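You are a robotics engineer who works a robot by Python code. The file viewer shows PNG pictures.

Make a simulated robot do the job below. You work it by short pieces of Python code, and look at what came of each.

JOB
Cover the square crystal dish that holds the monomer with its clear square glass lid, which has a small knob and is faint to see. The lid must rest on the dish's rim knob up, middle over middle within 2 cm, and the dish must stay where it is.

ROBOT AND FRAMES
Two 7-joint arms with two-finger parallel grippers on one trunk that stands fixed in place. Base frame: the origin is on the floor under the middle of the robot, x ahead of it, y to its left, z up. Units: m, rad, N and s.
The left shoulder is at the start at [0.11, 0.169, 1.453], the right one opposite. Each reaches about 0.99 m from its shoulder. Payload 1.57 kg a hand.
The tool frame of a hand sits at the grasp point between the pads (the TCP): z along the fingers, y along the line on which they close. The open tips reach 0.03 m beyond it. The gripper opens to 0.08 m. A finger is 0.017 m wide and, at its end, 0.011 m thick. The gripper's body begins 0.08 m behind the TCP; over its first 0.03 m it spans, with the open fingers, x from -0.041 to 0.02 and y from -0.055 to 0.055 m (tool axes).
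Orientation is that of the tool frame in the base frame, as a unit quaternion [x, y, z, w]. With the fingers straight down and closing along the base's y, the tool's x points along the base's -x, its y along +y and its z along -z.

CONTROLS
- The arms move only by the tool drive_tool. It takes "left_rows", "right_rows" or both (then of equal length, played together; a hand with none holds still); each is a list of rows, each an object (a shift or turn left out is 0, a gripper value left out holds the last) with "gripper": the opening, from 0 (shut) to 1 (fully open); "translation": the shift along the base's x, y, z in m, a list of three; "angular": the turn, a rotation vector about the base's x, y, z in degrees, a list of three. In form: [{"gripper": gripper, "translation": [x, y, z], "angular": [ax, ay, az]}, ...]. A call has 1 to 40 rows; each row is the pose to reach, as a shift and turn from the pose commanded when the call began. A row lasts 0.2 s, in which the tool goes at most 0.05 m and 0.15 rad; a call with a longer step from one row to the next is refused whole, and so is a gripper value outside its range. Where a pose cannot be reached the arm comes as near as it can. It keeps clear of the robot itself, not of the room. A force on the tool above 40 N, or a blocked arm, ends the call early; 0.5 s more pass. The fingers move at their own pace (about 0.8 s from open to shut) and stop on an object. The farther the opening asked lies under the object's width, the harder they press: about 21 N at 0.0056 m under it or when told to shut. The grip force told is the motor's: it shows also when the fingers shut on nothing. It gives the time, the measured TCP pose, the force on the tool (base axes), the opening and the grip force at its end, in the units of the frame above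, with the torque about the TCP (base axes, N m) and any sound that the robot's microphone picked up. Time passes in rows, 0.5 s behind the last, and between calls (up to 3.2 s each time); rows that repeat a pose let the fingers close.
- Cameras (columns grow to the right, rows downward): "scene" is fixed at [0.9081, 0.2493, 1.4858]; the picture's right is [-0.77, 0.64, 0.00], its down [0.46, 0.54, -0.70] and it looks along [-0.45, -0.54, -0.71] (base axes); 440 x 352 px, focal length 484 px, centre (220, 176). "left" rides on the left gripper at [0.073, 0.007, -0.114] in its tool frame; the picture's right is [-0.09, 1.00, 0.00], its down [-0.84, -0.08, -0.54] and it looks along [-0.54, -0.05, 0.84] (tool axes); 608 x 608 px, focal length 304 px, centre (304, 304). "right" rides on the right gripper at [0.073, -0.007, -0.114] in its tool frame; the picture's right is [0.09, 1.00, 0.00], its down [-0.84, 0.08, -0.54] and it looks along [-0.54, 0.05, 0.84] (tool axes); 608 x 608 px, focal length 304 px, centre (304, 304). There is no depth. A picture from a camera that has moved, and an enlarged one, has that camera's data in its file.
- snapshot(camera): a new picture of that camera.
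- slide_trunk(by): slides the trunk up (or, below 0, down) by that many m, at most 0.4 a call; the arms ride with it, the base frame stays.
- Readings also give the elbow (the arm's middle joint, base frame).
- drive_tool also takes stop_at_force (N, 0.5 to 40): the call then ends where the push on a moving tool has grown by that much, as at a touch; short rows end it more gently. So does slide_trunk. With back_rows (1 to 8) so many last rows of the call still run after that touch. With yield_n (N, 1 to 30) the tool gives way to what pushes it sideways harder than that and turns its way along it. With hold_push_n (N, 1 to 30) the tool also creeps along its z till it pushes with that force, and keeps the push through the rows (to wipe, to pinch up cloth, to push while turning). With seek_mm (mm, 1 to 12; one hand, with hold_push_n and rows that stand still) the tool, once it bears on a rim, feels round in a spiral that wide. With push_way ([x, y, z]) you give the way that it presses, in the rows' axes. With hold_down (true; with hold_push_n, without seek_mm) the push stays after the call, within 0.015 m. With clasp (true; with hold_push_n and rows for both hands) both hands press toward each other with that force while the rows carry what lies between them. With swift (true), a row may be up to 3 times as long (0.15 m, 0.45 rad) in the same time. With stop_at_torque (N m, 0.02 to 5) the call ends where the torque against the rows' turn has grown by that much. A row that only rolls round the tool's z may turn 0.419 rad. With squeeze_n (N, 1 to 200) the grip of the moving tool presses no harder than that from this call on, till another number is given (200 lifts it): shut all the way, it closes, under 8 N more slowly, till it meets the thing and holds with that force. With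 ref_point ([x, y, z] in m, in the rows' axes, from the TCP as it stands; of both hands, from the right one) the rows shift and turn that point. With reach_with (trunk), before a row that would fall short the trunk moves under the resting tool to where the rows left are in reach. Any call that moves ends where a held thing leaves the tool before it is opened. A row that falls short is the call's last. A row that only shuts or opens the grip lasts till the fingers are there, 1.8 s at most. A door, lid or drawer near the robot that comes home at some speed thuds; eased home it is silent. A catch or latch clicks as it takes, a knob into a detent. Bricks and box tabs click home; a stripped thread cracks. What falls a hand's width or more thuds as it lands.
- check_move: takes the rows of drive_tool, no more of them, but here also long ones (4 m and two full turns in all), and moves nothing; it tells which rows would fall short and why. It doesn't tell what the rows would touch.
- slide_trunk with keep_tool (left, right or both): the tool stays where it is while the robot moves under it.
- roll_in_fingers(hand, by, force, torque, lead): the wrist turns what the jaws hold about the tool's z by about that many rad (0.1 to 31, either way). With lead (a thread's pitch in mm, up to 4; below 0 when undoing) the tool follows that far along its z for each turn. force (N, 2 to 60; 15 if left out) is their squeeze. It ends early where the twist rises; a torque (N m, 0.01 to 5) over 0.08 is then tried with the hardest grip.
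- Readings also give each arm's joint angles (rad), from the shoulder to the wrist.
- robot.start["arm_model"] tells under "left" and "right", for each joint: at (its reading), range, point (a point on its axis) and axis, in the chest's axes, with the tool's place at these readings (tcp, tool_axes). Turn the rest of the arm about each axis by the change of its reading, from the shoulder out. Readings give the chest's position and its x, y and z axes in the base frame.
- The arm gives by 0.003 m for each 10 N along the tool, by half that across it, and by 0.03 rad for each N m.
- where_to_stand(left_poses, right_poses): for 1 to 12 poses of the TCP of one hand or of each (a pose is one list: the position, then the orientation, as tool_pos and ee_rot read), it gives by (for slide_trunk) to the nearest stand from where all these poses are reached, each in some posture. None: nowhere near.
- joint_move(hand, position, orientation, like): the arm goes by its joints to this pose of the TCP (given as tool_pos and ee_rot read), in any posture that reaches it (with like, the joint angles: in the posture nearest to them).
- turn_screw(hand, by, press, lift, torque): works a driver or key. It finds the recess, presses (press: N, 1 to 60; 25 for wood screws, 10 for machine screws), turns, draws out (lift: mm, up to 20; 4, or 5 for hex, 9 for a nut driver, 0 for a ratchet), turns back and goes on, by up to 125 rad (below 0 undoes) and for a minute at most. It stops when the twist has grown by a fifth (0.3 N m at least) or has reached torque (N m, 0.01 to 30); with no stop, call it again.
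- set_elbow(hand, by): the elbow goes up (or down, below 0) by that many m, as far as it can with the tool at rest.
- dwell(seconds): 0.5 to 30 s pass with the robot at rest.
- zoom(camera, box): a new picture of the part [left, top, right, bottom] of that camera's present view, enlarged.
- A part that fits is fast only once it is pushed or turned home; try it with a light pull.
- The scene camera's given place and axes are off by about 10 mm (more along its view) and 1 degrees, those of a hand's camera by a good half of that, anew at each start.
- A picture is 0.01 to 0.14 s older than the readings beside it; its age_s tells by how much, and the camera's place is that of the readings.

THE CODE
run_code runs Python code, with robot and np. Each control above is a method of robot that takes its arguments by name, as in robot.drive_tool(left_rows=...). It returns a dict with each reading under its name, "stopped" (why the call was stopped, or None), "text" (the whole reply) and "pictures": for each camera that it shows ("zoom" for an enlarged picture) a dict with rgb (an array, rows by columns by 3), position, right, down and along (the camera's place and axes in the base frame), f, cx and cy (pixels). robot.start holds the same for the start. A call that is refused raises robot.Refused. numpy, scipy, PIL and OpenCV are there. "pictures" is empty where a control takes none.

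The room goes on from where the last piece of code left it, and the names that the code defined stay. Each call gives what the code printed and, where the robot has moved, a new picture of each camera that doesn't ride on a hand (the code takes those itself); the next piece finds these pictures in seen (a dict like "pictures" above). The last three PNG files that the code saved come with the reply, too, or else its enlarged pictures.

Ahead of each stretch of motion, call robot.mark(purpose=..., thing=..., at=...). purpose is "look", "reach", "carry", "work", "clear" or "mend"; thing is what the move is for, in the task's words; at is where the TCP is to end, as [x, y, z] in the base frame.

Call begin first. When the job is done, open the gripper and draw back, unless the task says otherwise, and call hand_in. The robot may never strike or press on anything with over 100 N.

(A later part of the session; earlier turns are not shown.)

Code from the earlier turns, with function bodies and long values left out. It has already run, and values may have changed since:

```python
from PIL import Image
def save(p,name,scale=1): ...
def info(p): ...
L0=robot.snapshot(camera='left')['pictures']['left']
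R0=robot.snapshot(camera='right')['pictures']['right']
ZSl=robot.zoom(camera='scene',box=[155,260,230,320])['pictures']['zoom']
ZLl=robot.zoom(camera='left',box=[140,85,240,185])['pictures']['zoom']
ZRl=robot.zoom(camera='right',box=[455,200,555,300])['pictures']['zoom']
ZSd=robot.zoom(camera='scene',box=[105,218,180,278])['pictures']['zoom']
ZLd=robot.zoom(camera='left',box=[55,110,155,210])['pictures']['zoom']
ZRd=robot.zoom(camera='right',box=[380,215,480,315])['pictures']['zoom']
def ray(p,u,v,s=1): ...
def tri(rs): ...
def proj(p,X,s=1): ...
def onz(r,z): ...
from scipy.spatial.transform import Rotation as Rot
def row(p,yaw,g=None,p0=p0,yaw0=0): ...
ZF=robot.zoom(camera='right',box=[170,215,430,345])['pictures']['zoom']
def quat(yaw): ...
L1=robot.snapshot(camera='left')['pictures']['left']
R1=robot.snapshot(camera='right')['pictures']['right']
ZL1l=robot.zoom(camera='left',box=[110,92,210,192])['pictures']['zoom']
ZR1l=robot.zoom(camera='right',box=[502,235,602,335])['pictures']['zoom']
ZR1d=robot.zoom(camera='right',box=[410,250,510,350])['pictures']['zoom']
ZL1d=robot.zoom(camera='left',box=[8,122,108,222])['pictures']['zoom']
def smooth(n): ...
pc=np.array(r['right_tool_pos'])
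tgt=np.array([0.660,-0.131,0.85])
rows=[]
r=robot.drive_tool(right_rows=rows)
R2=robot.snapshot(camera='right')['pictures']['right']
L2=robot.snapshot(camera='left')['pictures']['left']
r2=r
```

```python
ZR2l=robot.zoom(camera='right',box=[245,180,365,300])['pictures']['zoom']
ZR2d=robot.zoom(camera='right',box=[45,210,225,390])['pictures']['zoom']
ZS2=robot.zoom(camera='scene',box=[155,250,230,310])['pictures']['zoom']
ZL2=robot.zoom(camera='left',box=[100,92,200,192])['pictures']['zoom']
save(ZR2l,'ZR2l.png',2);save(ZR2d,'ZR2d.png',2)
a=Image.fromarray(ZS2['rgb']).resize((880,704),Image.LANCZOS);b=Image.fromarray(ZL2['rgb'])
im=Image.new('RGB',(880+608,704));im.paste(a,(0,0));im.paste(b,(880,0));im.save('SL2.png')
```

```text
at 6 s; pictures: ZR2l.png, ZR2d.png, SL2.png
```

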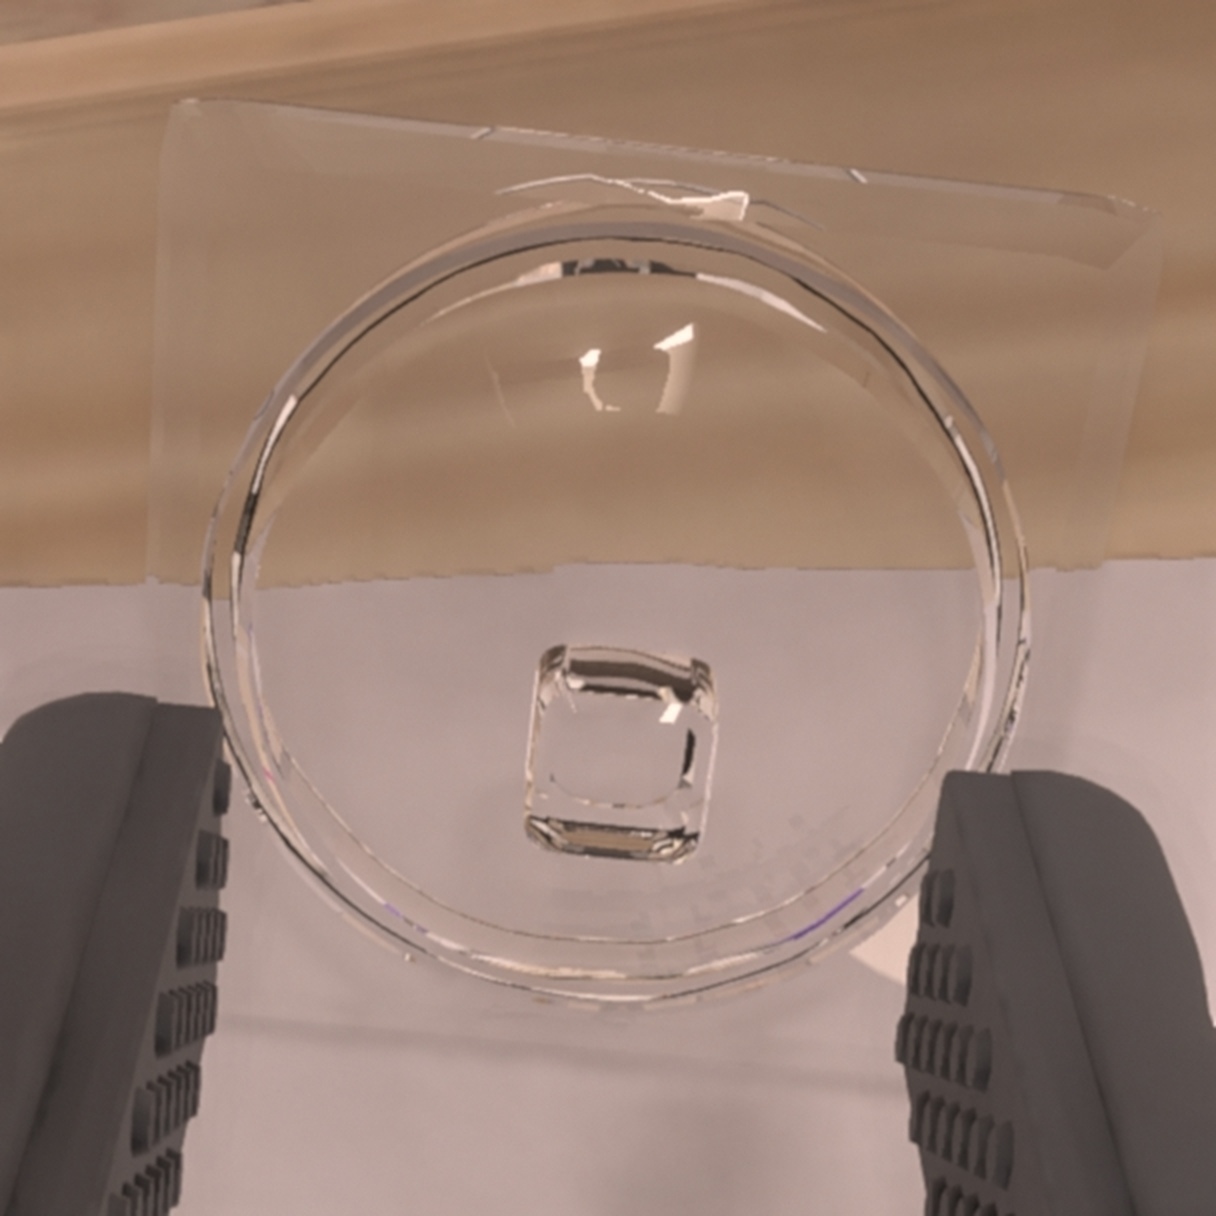

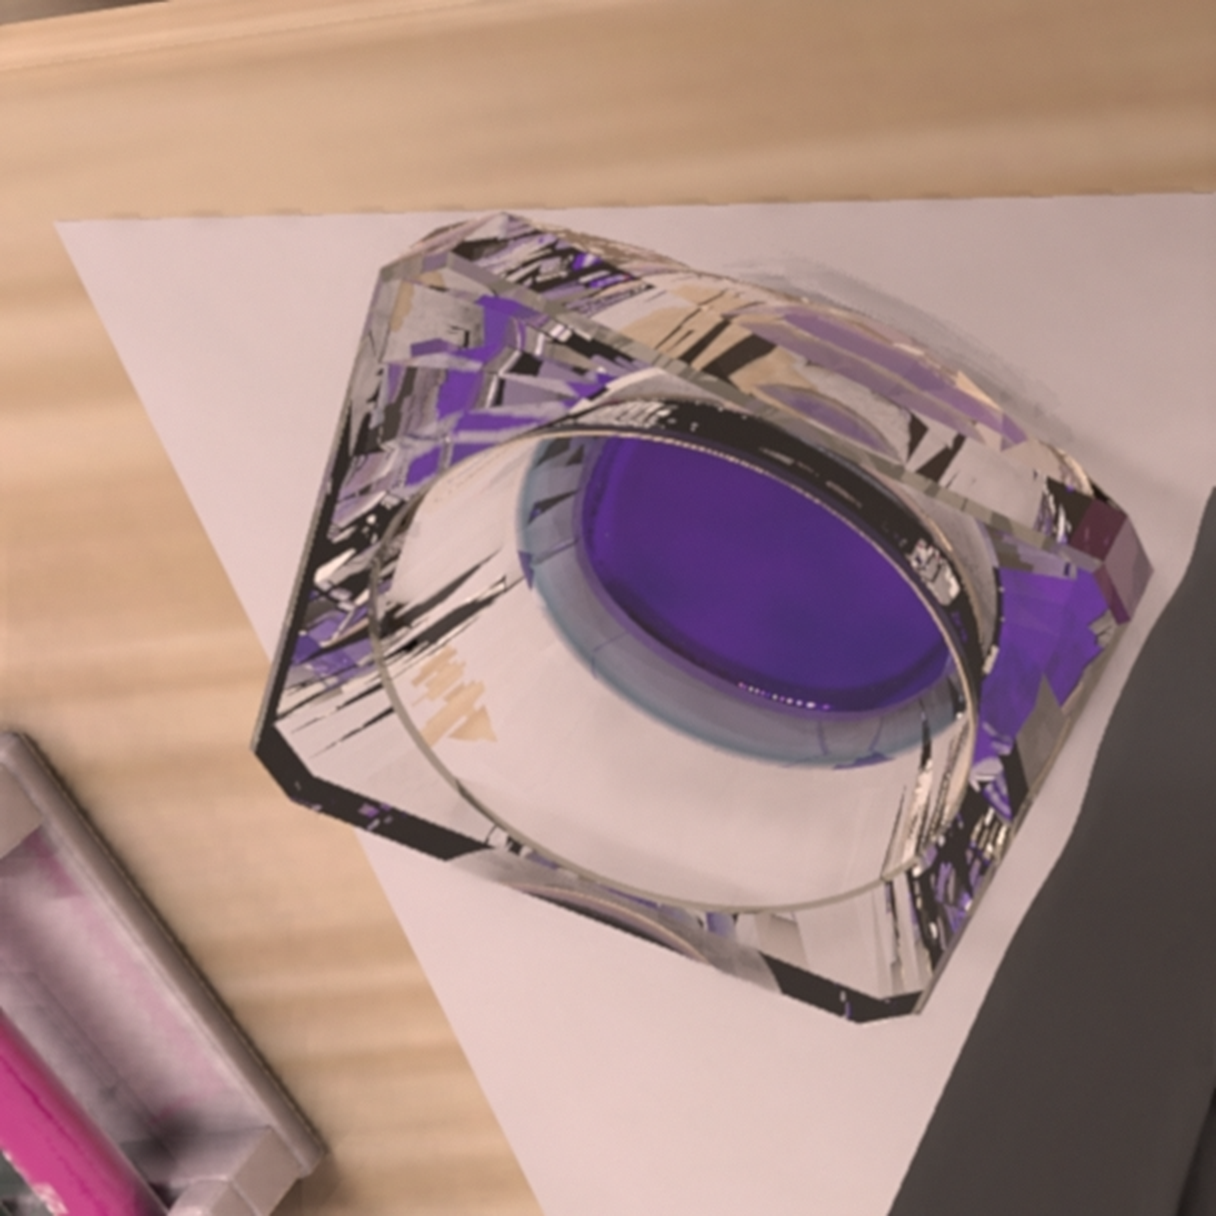

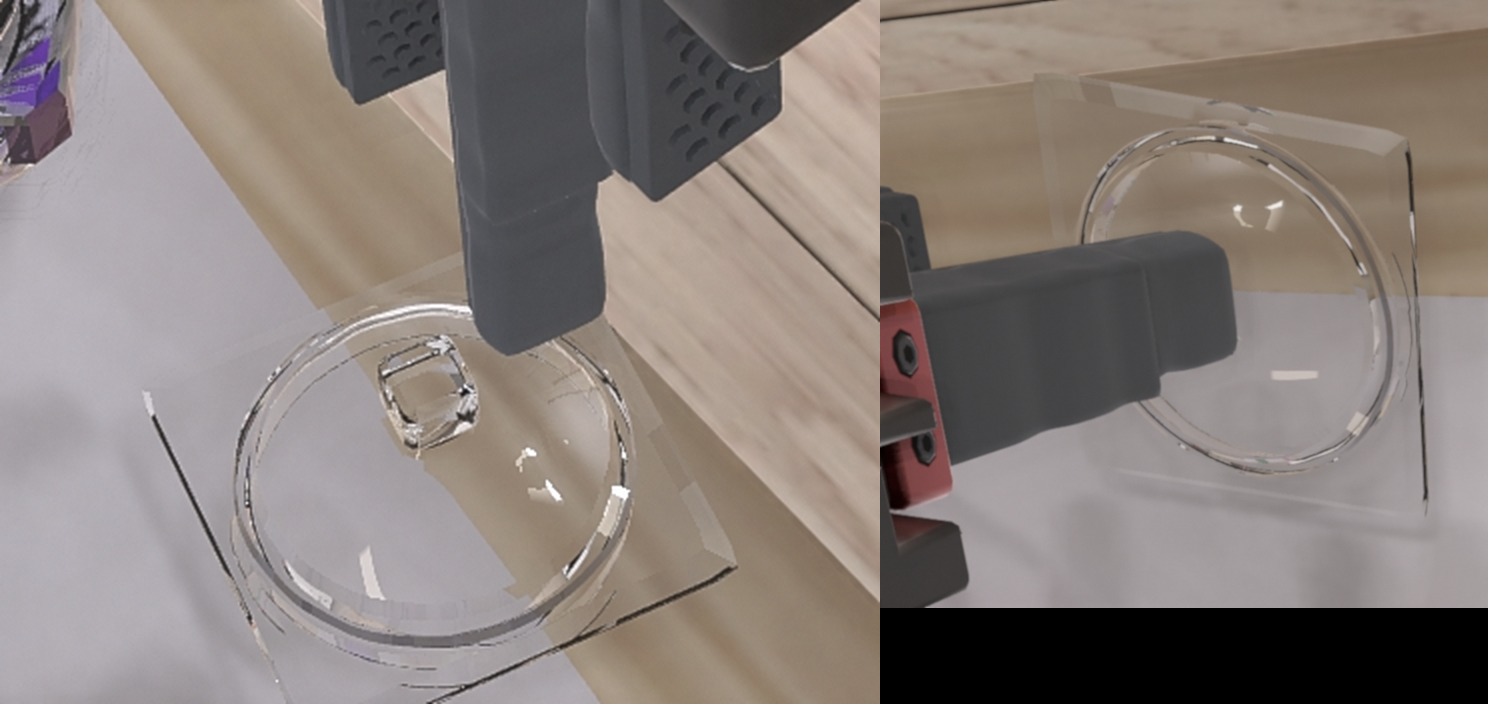

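```python
from scipy.optimize import least_squares
def cam(p,dx):
    B=np.array([p['right'],p['down'],p['along']]).T
    u,_,vt=np.linalg.svd(B);B=u@vt
    q=dict(p);q['position']=np.array(p['position'])+B@dx[:3];B2=B@Rot.from_rotvec(dx[3:]).as_matrix()
    q['right'],q['down'],q['along']=B2.T;return q
V={'ZSl':(ZSl,2,'s'),'ZSd':(ZSd,2,'s'),'ZS2':(ZS2,2,'s'),'ZLl':(ZLl,1.5,'l'),'ZLd':(ZLd,1.5,'l'),'ZL1l':(ZL1l,1.5,'l'),'L0':(L0,1,'l'),'L1':(L1,1,'l'),
'ZRl':(ZRl,1.5,'r'),'ZRd':(ZRd,1.5,'r'),'ZR1l':(ZR1l,1.5,'r'),'ZR1d':(ZR1d,1.5,'r'),'ZR2l':(ZR2l,2,'r'),'ZR2d':(ZR2d,2,'r'),'ZF':(ZF,2,'r'),'R0':(R0,1,'r'),'R1':(R1,1,'r'),'R2':(R2,1.5,'r')}
O={'far-y':{'ZSl':(143,270),'ZRl':(130,588),'ZL1l':(222,695),'ZR1l':(55,605)},
'near-y':{'ZSl':(545,103),'ZLl':(195,170),'ZRl':(403,198),'ZL1l':(143,115),'ZR1l':(434,148),'ZR2l':(175,100)},
'near+y':{'ZSl':(738,450),'ZLl':(642,246),'ZRl':(770,340),'ZL1l':(703,208),'ZR1l':(878,318),'ZR2l':(1160,212)},
'far+y':{'ZSl':(318,633),'ZLl':(652,712),'ZRl':(478,712),'ZL1l':(731,775),'ZR1l':(469,747)},
'knob':{'ZSl':(428,273),'ZLl':(383,466),'ZRl':(528,526),'ZL1l':(379,482),'ZR1l':(580,553),'ZR2l':(621,754)},
'mat':{'ZSd':(443,46),'ZLd':(28,185),'ZR2d':(54,221),'ZF':(951,336),'R1':(390,252)},
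'mat2':{'ZF':(695,1108),'L0':(128,316)},
'brush':{'ZF':(680,900),'R1':(318,389),'L0':(79,262),'L1':(39,293)},
'd1':{'ZSd':(213,147),'ZLd':(180,572),'ZR2d':(293,800)},
'd2':{'ZSd':(247,122),'ZLd':(157,528),'ZR2d':(252,748)},
'd3':{'ZSd':(647,113),'ZLd':(243,140),'ZR2d':(381,270)},
'd5':{'ZRd':(757,475),'ZR1d':(863,537),'ZLd':(745,445),'ZR2d':(1122,625)},
'd6':{'ZSd':(188,503),'ZLd':(625,795),'ZR2d':(918,1014)},
'd7':{'ZSd':(157,482),'ZLd':(590,805),'ZR2d':(860,1023)}}
del O['mat2']
def T(r,h,t): return np.array(r[h+'_tool_pos'])+Rot.from_quat(r[h+'_ee_rot']).apply(t)
w=0.008
K=[('ZF',(254,452),T(robot.start,'right',[w,-.04,.03])),('ZF',(261,582),T(robot.start,'right',[-w,-.04,.03])),('ZF',(979,514),T(robot.start,'right',[w,.04,.03])),('ZF',(948,637),T(robot.start,'right',[-w,.04,.03])),
('ZR2l',(221,709),T(r2,'right',[w,-.018,.03])),('ZR2l',(947,771),T(r2,'right',[w,.018,.03])),
('ZS2',(358,104),T(r2,'right',[-w,-.018,.03])),('ZS2',(655,200),T(r2,'left',[-w,-.04,.03])),('ZS2',(781,113),T(r2,'left',[w,-.04,.03])),
('L0',(218,252),T(robot.start,'left',[w,-.04,.03])),('L0',(224,280),T(robot.start,'left',[-w,-.04,.03])),('L0',(385,237),T(robot.start,'left',[w,.04,.03])),('L0',(383,266),T(robot.start,'left',[-w,.04,.03]))]
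names=list(O)
def solve(K,sk=0.001):
    X0=np.array([tri([ray(V[v][0],*uv,V[v][1]) for v,uv in O[n].items()])[0] for n in names])
    def res(x):
        C={'s':x[:6],'l':x[6:12],'r':x[12:18]};X=x[18:].reshape(-1,3);out=[]
        cs={v:cam(V[v][0],C[V[v][2]]) for v in V}
        for i,n in enumerate(names):
            for v,uv in O[n].items():
                o,d=ray(cs[v],*uv,V[v][1]);out+=list(np.cross(X[i]-o,d)/0.0008)
        for v,uv,P in K:
            o,d=ray(cs[v],*uv,V[v][1]);out+=list(np.cross(P-o,d)/sk)
        out+=list(x[:3]/0.008)+list(x[3:6]/0.012)+list(x[6:9]/0.004)+list(x[9:12]/0.007)+list(x[12:15]/0.004)+list(x[15:18]/0.007)
        return np.array(out)
    s=least_squares(res,np.r_[np.zeros(18),X0.ravel()],loss='soft_l1')
    print('cost',s.cost,'rms',np.sqrt(np.mean(s.fun**2)));print(s.x[:18].reshape(3,6).round(4))
    X=dict(zip(names,s.x[18:].reshape(-1,3)))
    for n in names:print(n,X[n].round(4))
    return {'s':s.x[:6],'l':s.x[6:12],'r':s.x[12:18]},X
C,X=solve(K)
C_,X_=solve([])
```

```text
cost 39.21515502587877 rms 0.7674849286420231
[[-0.0008  0.0017 -0.0093 -0.0022 -0.0114  0.006 ]
 [ 0.0018  0.0044  0.0085 -0.0077  0.0018 -0.0017]
 [ 0.0003  0.0029  0.0002  0.002   0.0059  0.0024]]
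far-y [ 0.6942 -0.1676  0.7537]
near-y [ 0.6299 -0.1522  0.7539]
near+y [ 0.6457 -0.0872  0.7538]
far+y [ 0.7103 -0.1026  0.7541]
knob [ 0.6698 -0.128   0.7762]
mat [ 0.6479 -0.3178  0.7467]
brush [ 0.8469 -0.374   0.7659]
d1 [ 0.7013 -0.2934  0.7872]
d2 [ 0.6946 -0.2943  0.7868]
d3 [ 0.6452 -0.2547  0.7869]
d5 [ 0.6873 -0.1965  0.7882]
d6 [ 0.7404 -0.2371  0.7879]
d7 [ 0.7416 -0.2445  0.7867]
cost 26.592108260592237 rms 0.7155183440524097
[[-0.0027  0.0004 -0.0083 -0.0022 -0.0045  0.0005]
 [-0.0018  0.0017  0.0024 -0.0068  0.0118  0.0039]
 [ 0.0006 -0.0032 -0.0018  0.0011  0.0073  0.0036]]
far-y [ 0.6887 -0.1668  0.7521]
near-y [ 0.6241 -0.1511  0.7521]
near+y [ 0.64   -0.0859  0.7521]
far+y [ 0.705  -0.1014  0.7524]
knob [ 0.6643 -0.1269  0.7745]
mat [ 0.6422 -0.3169  0.744 ]
brush [ 0.8422 -0.3734  0.7632]
d1 [ 0.696  -0.2928  0.7843]
d2 [ 0.6892 -0.2938  0.784 ]
d3 [ 0.6396 -0.2543  0.784 ]
d5 [ 0.6818 -0.1955  0.7863]
d6 [ 0.7353 -0.2364  0.7853]
d7 [ 0.7365 -0.2438  0.7841]
at 6 s; pictures: none, as the robot has not moved
```

```python
from PIL import ImageDraw
def overlay(p,c,s,segs,crop=None,out=500):
    q=cam(p,C[c]);im=Image.fromarray(p['rgb']);k=4
    im=im.resize((im.width*k,im.height*k),Image.LANCZOS);d=ImageDraw.Draw(im)
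    allp=[]
    for S,col in segs:
        P=proj(q,np.array(S),k);d.line([tuple(a) for a in P],fill=col,width=2);allp+=list(P)
    allp=np.array(allp);m=(allp.min(0)+allp.max(0))/2;h=(allp.max(0)-allp.min(0)).max()*(crop or 0.9)
    return im.crop((m[0]-h,m[1]-h,m[0]+h,m[1]+h)).resize((out,out),Image.LANCZOS)
def sq(c,a,z,yaw):
    R=Rot.from_euler('z',yaw,degrees=True)
    return [np.array([c[0],c[1],z])+R.apply([sx*a,sy*a,0]) for sx,sy in((1,1),(1,-1),(-1,-1),(-1,1),(1,1))]
kc=X['knob']
segs=[(sq(kc,0.0058,0.7825,-13.4),'red'),(sq(kc,0.0058,0.770,-13.4),'blue')]
ims=[overlay(V[v][0],V[v][2],1,segs) for v in('ZSl','ZLl','ZL1l','ZRl','ZR1l','ZR2l')]
im=Image.new('RGB',(1500,1000))
for i,a in enumerate(ims):im.paste(a,(500*(i%3),500*(i//3)))
im.save('ov.png')
fs=[([T(r2,'right',[sx*0.008,y,0.03]) for sx,y in((1,.018),(1,.029),(-1,.029),(-1,.018),(1,.018))],'red'),([T(r2,'right',[sx*0.008,y,0.03]) for sx,y in((1,-.018),(1,-.029),(-1,-.029),(-1,-.018),(1,-.018))],'green')]
im=Image.new('RGB',(1500,500))
for i,(p,c) in enumerate(((ZL2,'l'),(ZS2,'s'),(ZR2l,'r'))):im.paste(overlay(p,c,1,fs),(500*i,0))
im.save('ov2.png')
lc=np.mean([X[n] for n in names[:4]],0);print('lid centre',lc)
for a,b in(('near-y','far-y'),('near+y','far+y'),('near-y','near+y'),('d3','d2'),('d5','d6'),('d1','d7')):
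    d=X[b]-X[a];print(a,b,np.linalg.norm(d).round(4),np.degrees(np.arctan2(d[1],d[0])).round(1))
print('dish centre',(X['d3']+X['d7'])/2,(X['d2']+X['d5'])/2,(X['d3']+X['d6'])/2,(X['d1']+X['d5'])/2)
```

```text
lid centre [ 0.67002835 -0.12742023  0.75387597]
near-y far-y 0.0661 -13.5
near+y far+y 0.0664 -13.4
near-y near+y 0.0669 76.3
d3 d2 0.0633 -38.7
d5 d6 0.0669 -37.4
d1 d7 0.0633 50.5
dish centre [ 0.69343758 -0.24960974  0.78676322] [ 0.69092749 -0.24542135  0.78752069] [ 0.69281678 -0.24590407  0.78736103] [ 0.69430034 -0.24495135  0.78769277]
at 6 s; pictures: ov.png, ov2.png
```

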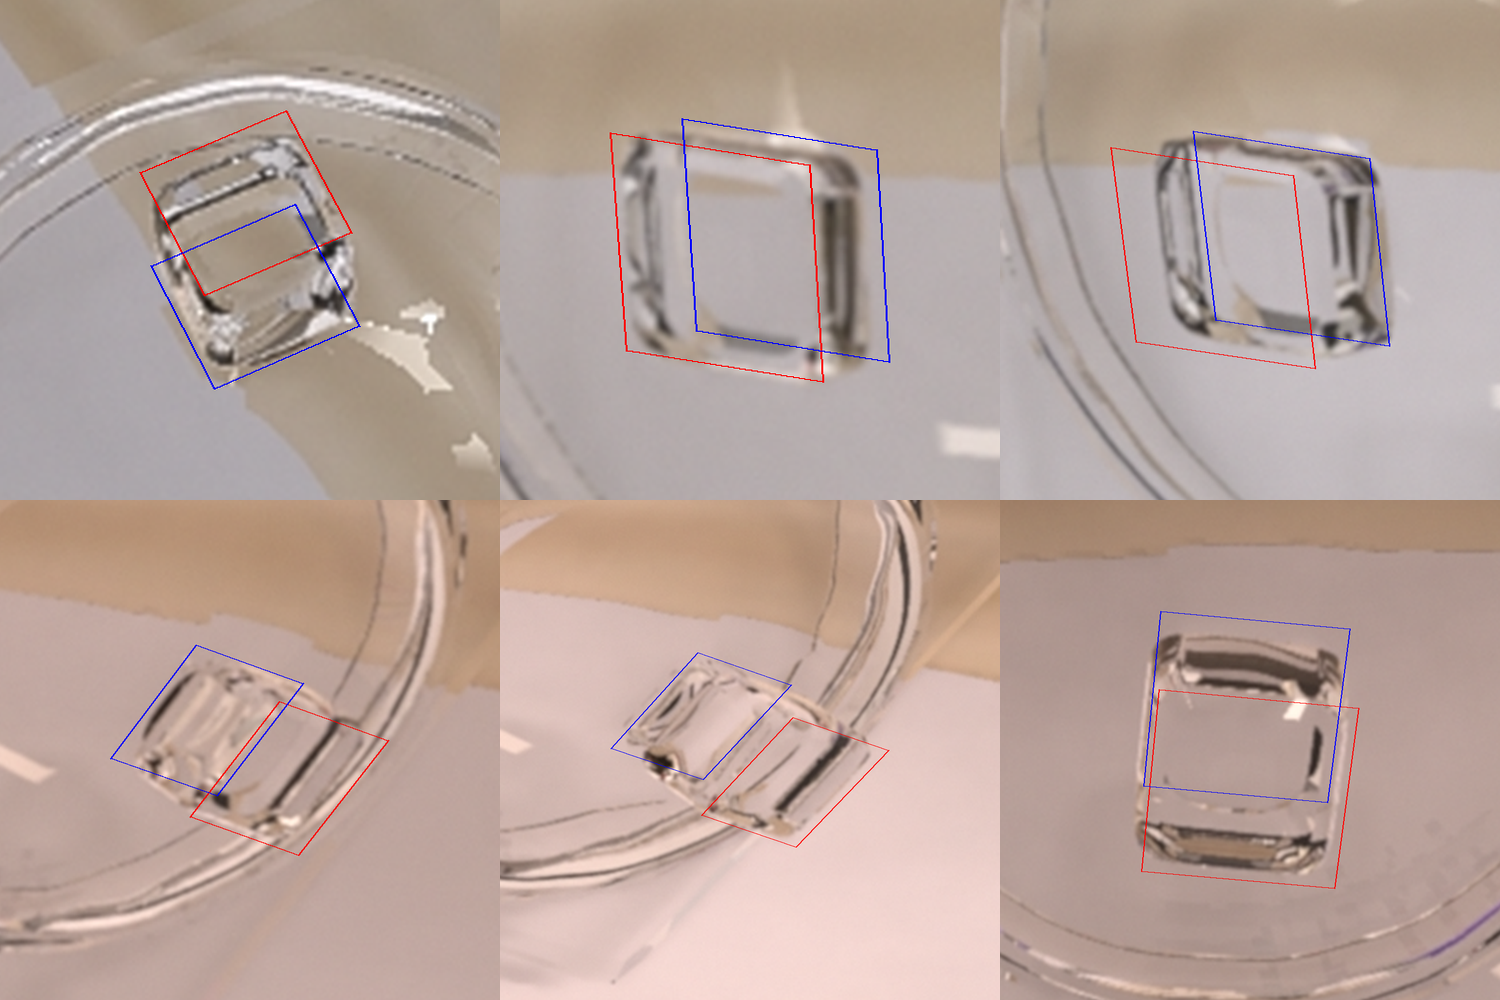

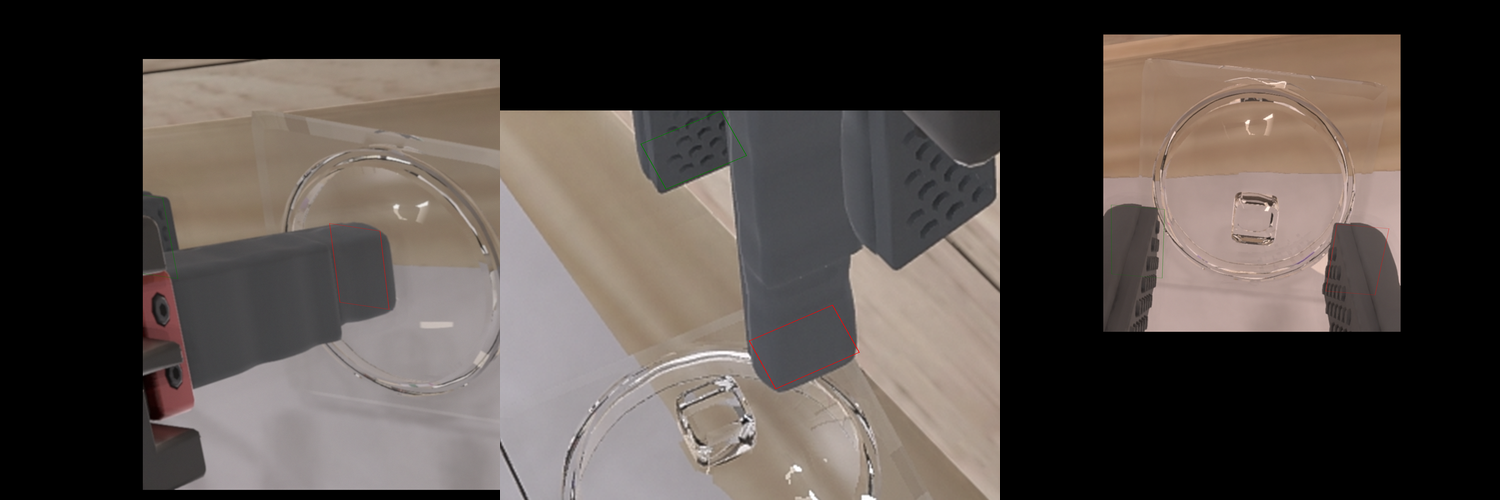

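```python
pc=np.array(r['right_tool_pos']); tgt=np.array([0.6698,-0.128,0.8018])
rows=[]
for s in np.arange(1,7)/6:
    sx=min(1,s*1.5)
    rows.append({'translation':((tgt-pc)*np.array([sx,sx,s])).tolist(),'angular':[0,0,-0.4*sx],'gripper':0.45-0.13*s})
robot.mark(purpose='reach',thing='knob of the glass lid',at=tgt.tolist())
r=robot.drive_tool(right_rows=rows,stop_at_force=5);print(r['text'])
r3=r
ZR3=robot.zoom(camera='right',box=[235,190,375,330])['pictures']['zoom']
ZS3=robot.zoom(camera='scene',box=[155,260,230,320])['pictures']['zoom']
save(ZR3,'ZR3.png',1.5);save(ZS3,'ZS3.png',2)
```

```text
t: 8.5
left_tool_pos: [0.7139, 0.039, 1.048]
left_ee_rot: [-0.001, 1.0, 0.0, -0.001]
left_wrist_force: [-0.3, 0.3, 0.0]
left_wrist_torque: [-0.02, 0.03, 0.01]
left_width: 0.0801
left_grip_force: 0.1
left_joint angles: [-0.14, 0.611, -0.049, 0.012, 0.024, -0.628, 0.243]
left_elbow: [0.5187, 0.0858, 1.2957]
right_tool_pos: [0.6693, -0.1287, 0.8021]
right_ee_rot: [0.118, 0.993, 0.0, 0.0]
right_wrist_force: [-0.8, 0.6, -0.4]
right_wrist_torque: [-0.04, 0.0, 0.03]
right_width: 0.0258
right_grip_force: 0.1
right_joint angles: [0.548, 0.384, -0.412, 0.082, -0.302, -0.532, 0.459]
right_elbow: [0.4775, -0.1713, 1.0947]
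right joints allow a turn about the tool's z of: [2.618, -3.491]
trunk travel left (down, up): [-0.667, 0.223]
chest position: [0.0038, -0.0007, 1.2695]
chest axes: [[1.0, 0.0, -0.0036], [0.0, 1.0, 0.0004], [0.0036, -0.0004, 1.0]]
at 9 s; pictures: scene, ZR3.png, ZS3.png
```

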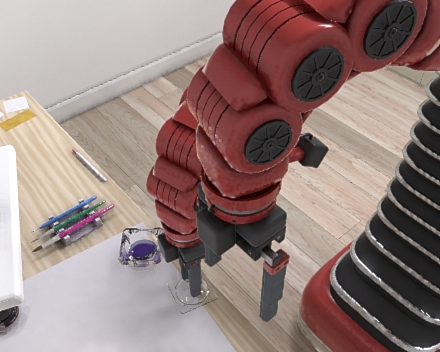

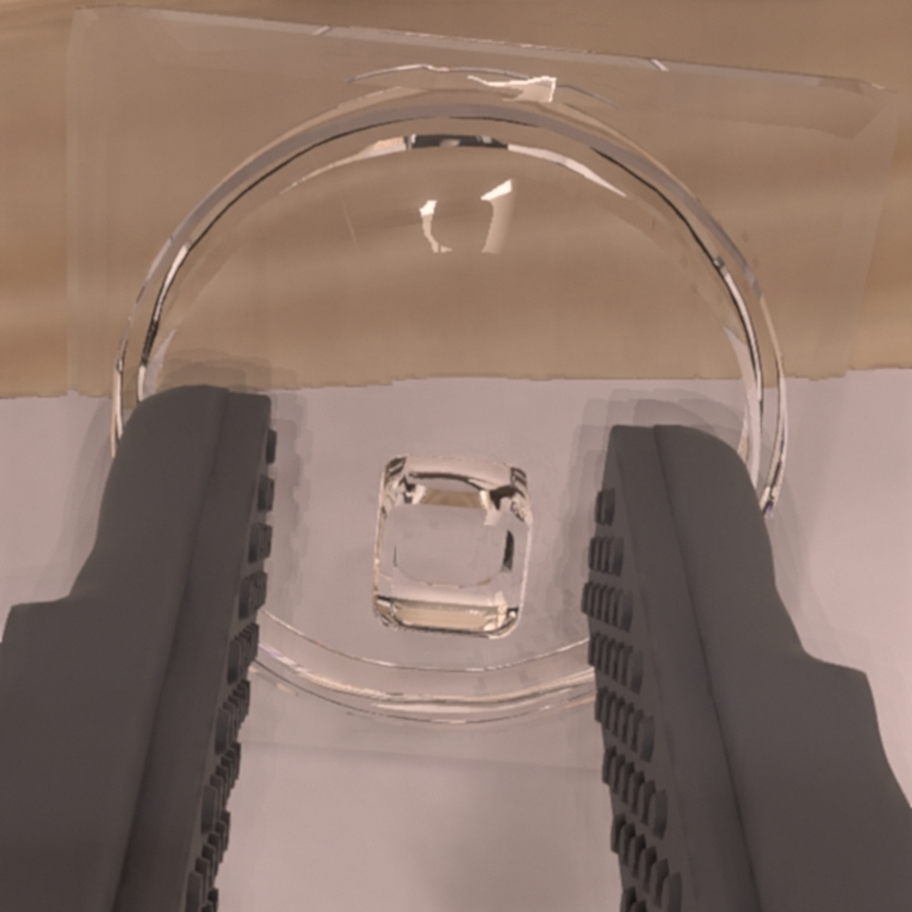

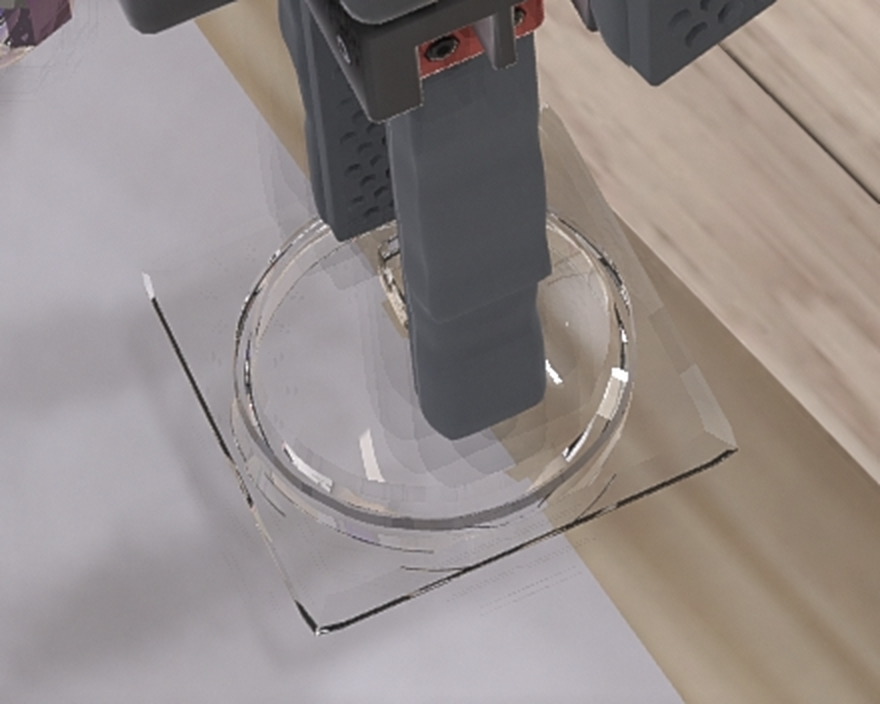

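```python
q=cam(ZR3,C['r']);kp=onz(ray(q,453,546,1.5),0.7762);print(kp, 'finger mid',onz(ray(q,440,410,1.5),r3['right_tool_pos'][2]-0.03),T(r3,'right',[0.008,0,0.03]))
pc=np.array(r['right_tool_pos'])
d=np.array([0.001,0.0012,-0.0005])
robot.mark(purpose='reach',thing='knob of the glass lid',at=(pc+d).tolist())
r=robot.drive_tool(right_rows=[{'translation':d.tolist(),'gripper':0.22},{'translation':d.tolist(),'gripper':0.0},{'translation':d.tolist(),'gripper':0.0}],squeeze_n=15);print(r['text'])
r4=r
ZR4=robot.zoom(camera='right',box=[235,190,375,330])['pictures']['zoom']
ZS4=robot.zoom(camera='scene',box=[155,260,230,320])['pictures']['zoom']
save(ZR4,'ZR4.png',1.5);save(ZS4,'ZS4.png',2)
```

```text
[ 0.66939537 -0.12809053  0.7762    ] finger mid [ 0.65939155 -0.1276582   0.7721    ] [ 0.66152279 -0.12682517  0.7721    ]
t: 9.6
left_tool_pos: [0.7138, 0.039, 1.048]
left_ee_rot: [-0.001, 1.0, 0.0, -0.001]
left_wrist_force: [0.5, -0.1, 0.2]
left_mean force: [-0.13, 0.07, 0.22]
left_wrist_torque: [0.02, -0.01, 0.01]
left_width: 0.0801
left_grip_force: 0.1
left_joint angles: [-0.141, 0.611, -0.049, 0.012, 0.024, -0.628, 0.243]
left_elbow: [0.5187, 0.0858, 1.2957]
right_tool_pos: [0.6707, -0.1277, 0.8027]
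right_ee_rot: [0.119, 0.993, 0.001, -0.002]
right_wrist_force: [-0.2, -0.8, 1.9]
right_mean force: [0.02, -0.19, 1.63]
right_wrist_torque: [0.0, -0.05, 0.01]
right_width: 0.0118
right_grip_force: 12.4
right_joint angles: [0.522, 0.391, -0.396, 0.079, -0.279, -0.531, 0.459]
right_elbow: [0.4803, -0.1698, 1.0937]
right joints allow a turn about the tool's z of: [2.618, -3.491]
trunk travel left (down, up): [-0.667, 0.223]
chest position: [0.0036, -0.0007, 1.2695]
chest axes: [[1.0, 0.0, -0.0035], [0.0, 1.0, 0.0004], [0.0035, -0.0004, 1.0]]
at 10 s; pictures: scene, ZR4.png, ZS4.png
```

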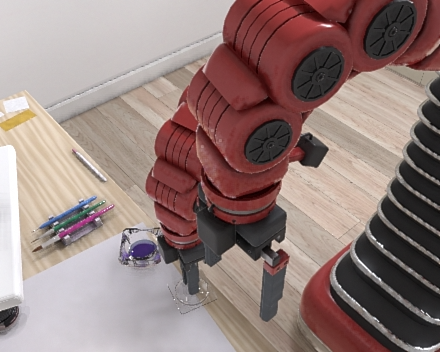

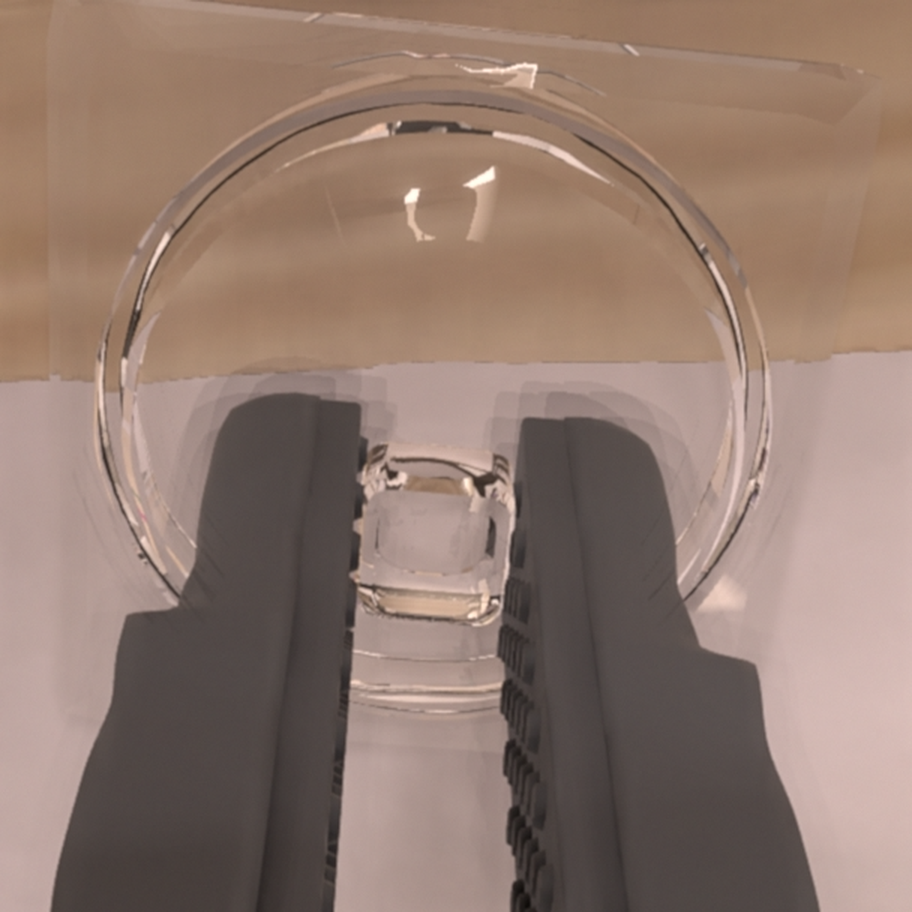

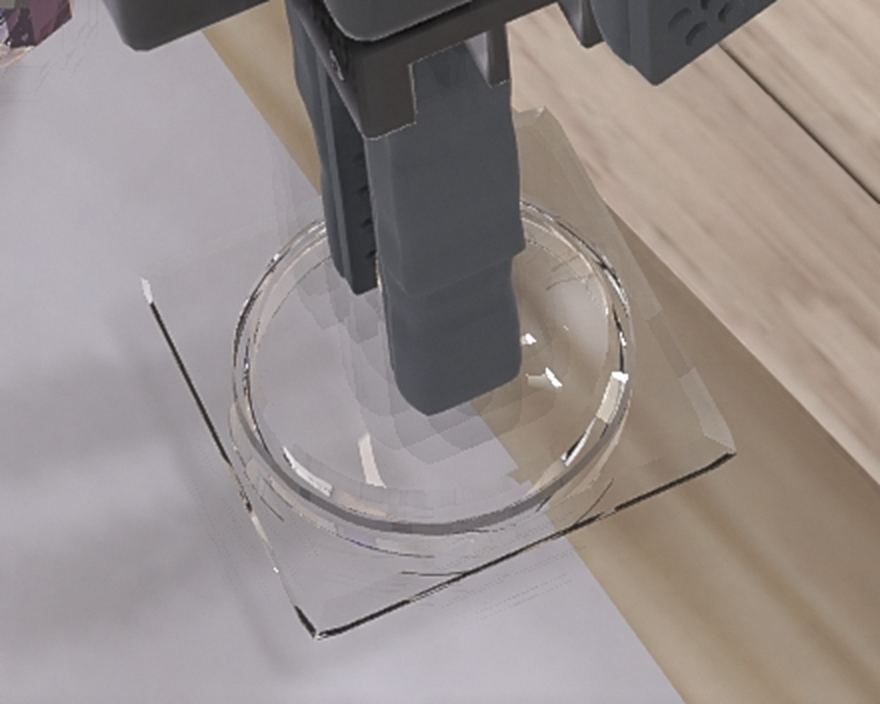

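```python
pc=np.array(r['right_tool_pos']); tgt=np.array([0.6930,-0.2455,0.861])
yaw_now=Rot.from_matrix(Rot.from_quat(r['right_ee_rot']).as_matrix()@Rot.from_quat([0,1,0,0]).as_matrix().T).as_rotvec(degrees=True);print(yaw_now)
zs=[.007,.022,.041,.057,.066,.070,.070,.068,.064,.060,tgt[2]-pc[2]]
fr=[0,0,.01,.07,.19,.37,.57,.76,.90,.98,1]
rows=[{'translation':[(tgt[0]-pc[0])*f,(tgt[1]-pc[1])*f,z],'angular':[0,0,-25.2*f]} for z,f in zip(zs,fr)]
print(robot.check_move(right_rows=rows)['text'])
robot.mark(purpose='carry',thing='clear square glass lid',at=tgt.tolist())
r=robot.drive_tool(right_rows=rows);print(r['text'])
r5=r
ZR5=robot.zoom(camera='right',box=[215,160,395,340])['pictures']['zoom']
ZS5=robot.zoom(camera='scene',box=[100,210,185,278])['pictures']['zoom']
ZL5=robot.zoom(camera='left',box=[0,118,110,228])['pictures']['zoom']
save(ZR5,'ZR5.png',2);save(ZS5,'ZS5.png',2);save(ZL5,'ZL5.png',1.5)
```

```text
[  0.11485144   0.22970289 -13.66732187]
every row is in reach
t: 12.1
left_tool_pos: [0.7139, 0.0389, 1.0482]
left_ee_rot: [-0.001, 1.0, 0.0, -0.001]
left_wrist_force: [-0.5, 0.5, 0.6]
left_wrist_torque: [0.02, 0.0, 0.0]
left_width: 0.0801
left_grip_force: 0.1
left_joint angles: [-0.168, 0.613, -0.031, 0.012, 0.016, -0.63, 0.232]
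left_elbow: [0.5185, 0.0821, 1.2957]
right_tool_pos: [0.6887, -0.2301, 0.8665]
right_ee_rot: [0.3, 0.954, 0.004, -0.001]
right_wrist_force: [-0.7, -0.8, 0.3]
right_wrist_torque: [-0.02, -0.01, -0.01]
right_width: 0.0
right_grip_force: 16.9
right_joint angles: [0.654, 0.442, -0.372, 0.086, -0.159, -0.574, 0.66]
right_elbow: [0.4915, -0.2413, 1.1412]
right joints allow a turn about the tool's z of: [2.443, -3.665]
trunk travel left (down, up): [-0.667, 0.223]
chest position: [0.0033, -0.0007, 1.2671]
chest axes: [[1.0, 0.0, -0.0035], [0.0, 1.0, 0.0004], [0.0035, -0.0004, 1.0]]
stopped in row 11 (right hand): the held thing left the tool; the commanded pose is now the measured one
at 12 s; pictures: scene, ZR5.png, ZS5.png, ZL5.png
```

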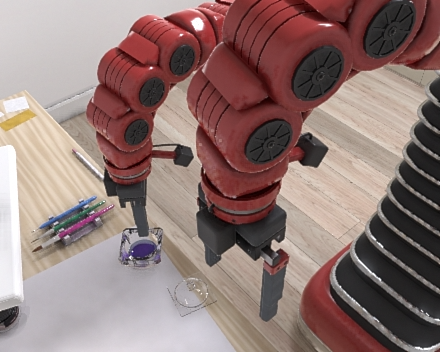

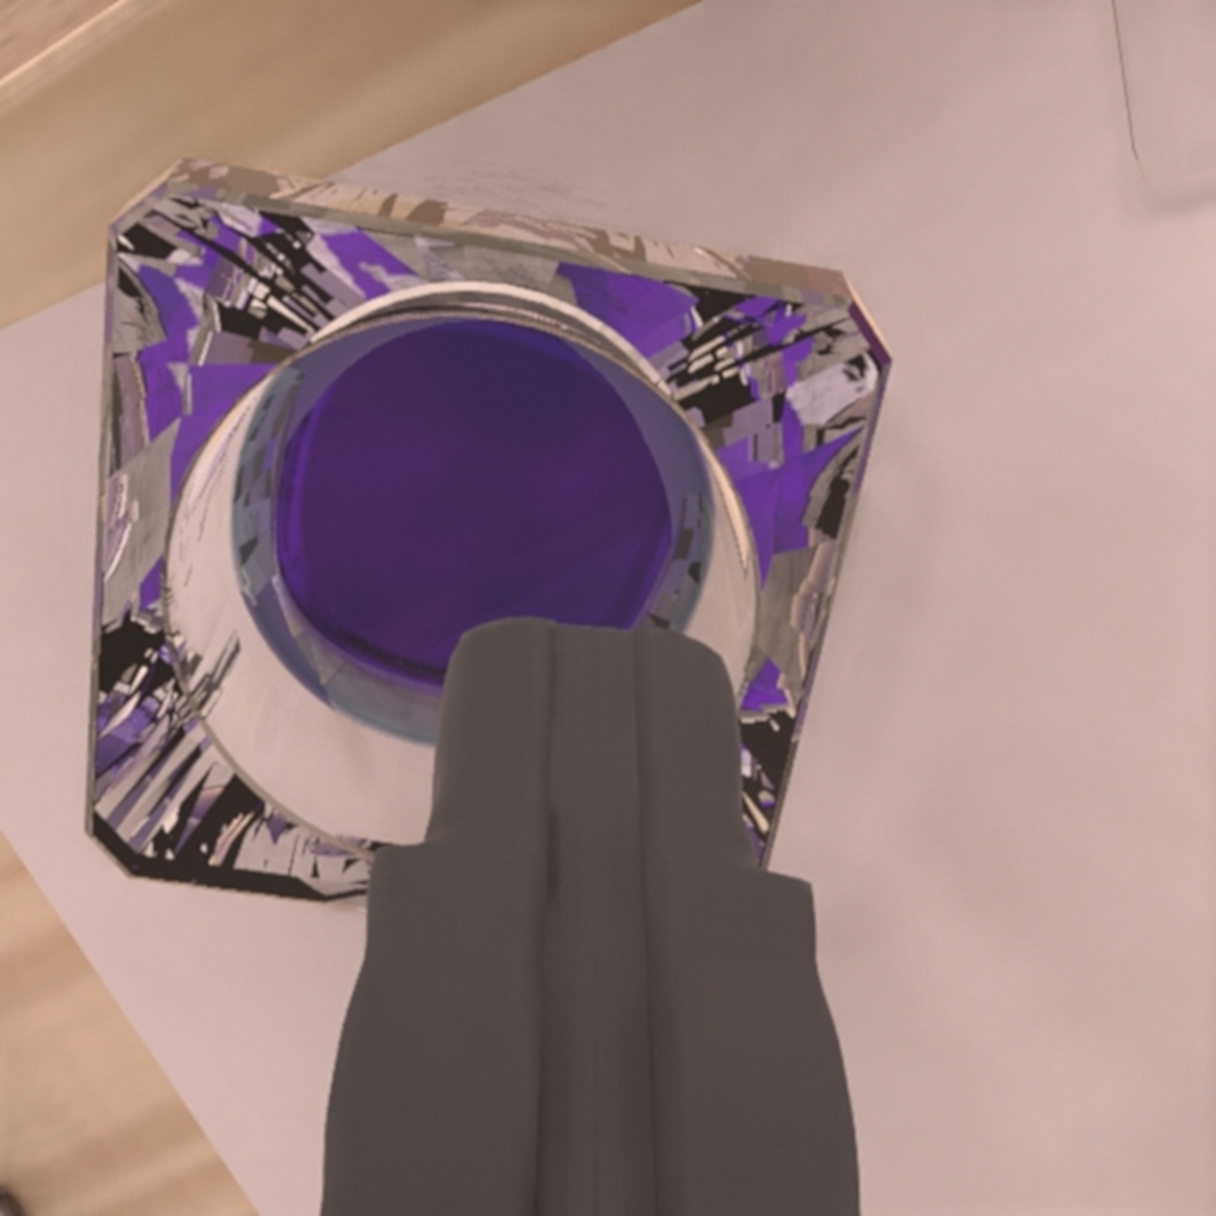

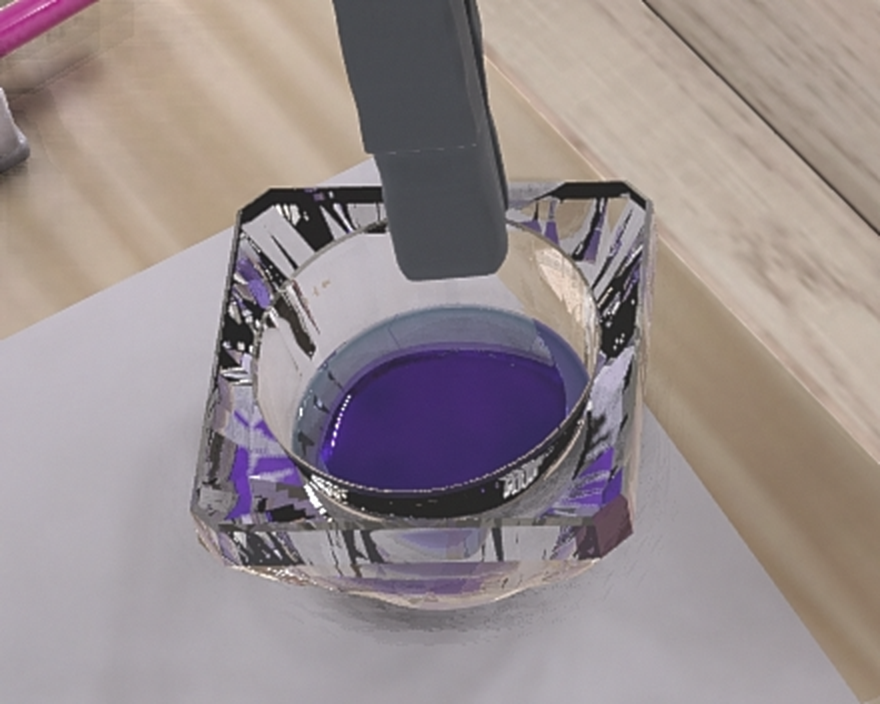

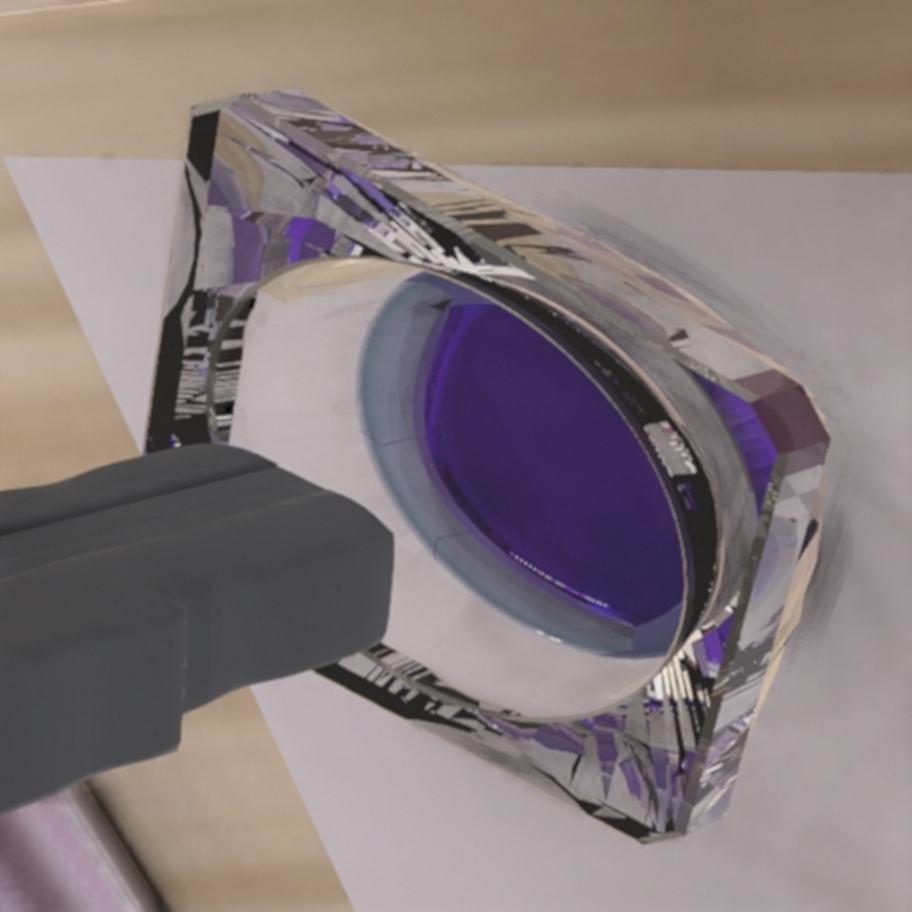

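```python
ZS6=robot.zoom(camera='scene',box=[155,260,230,320])['pictures']['zoom']
ZL6=robot.zoom(camera='left',box=[110,92,210,192])['pictures']['zoom']
R6=robot.snapshot(camera='right')['pictures']['right']
u=proj(R6,[0.67,-0.128,0.76]);print(u)
ZR6=robot.zoom(camera='right',box=[int(u[0]-65),int(u[1]-65),int(u[0]+65),int(u[1]+65)])['pictures']['zoom']
save(ZS6,'ZS6.png',2);save(ZL6,'ZL6.png',1.5);save(ZR6,'ZR6.png',2)
```

```text
[427.146392   121.15781922]
at 12 s; pictures: ZS6.png, ZL6.png, ZR6.png
```

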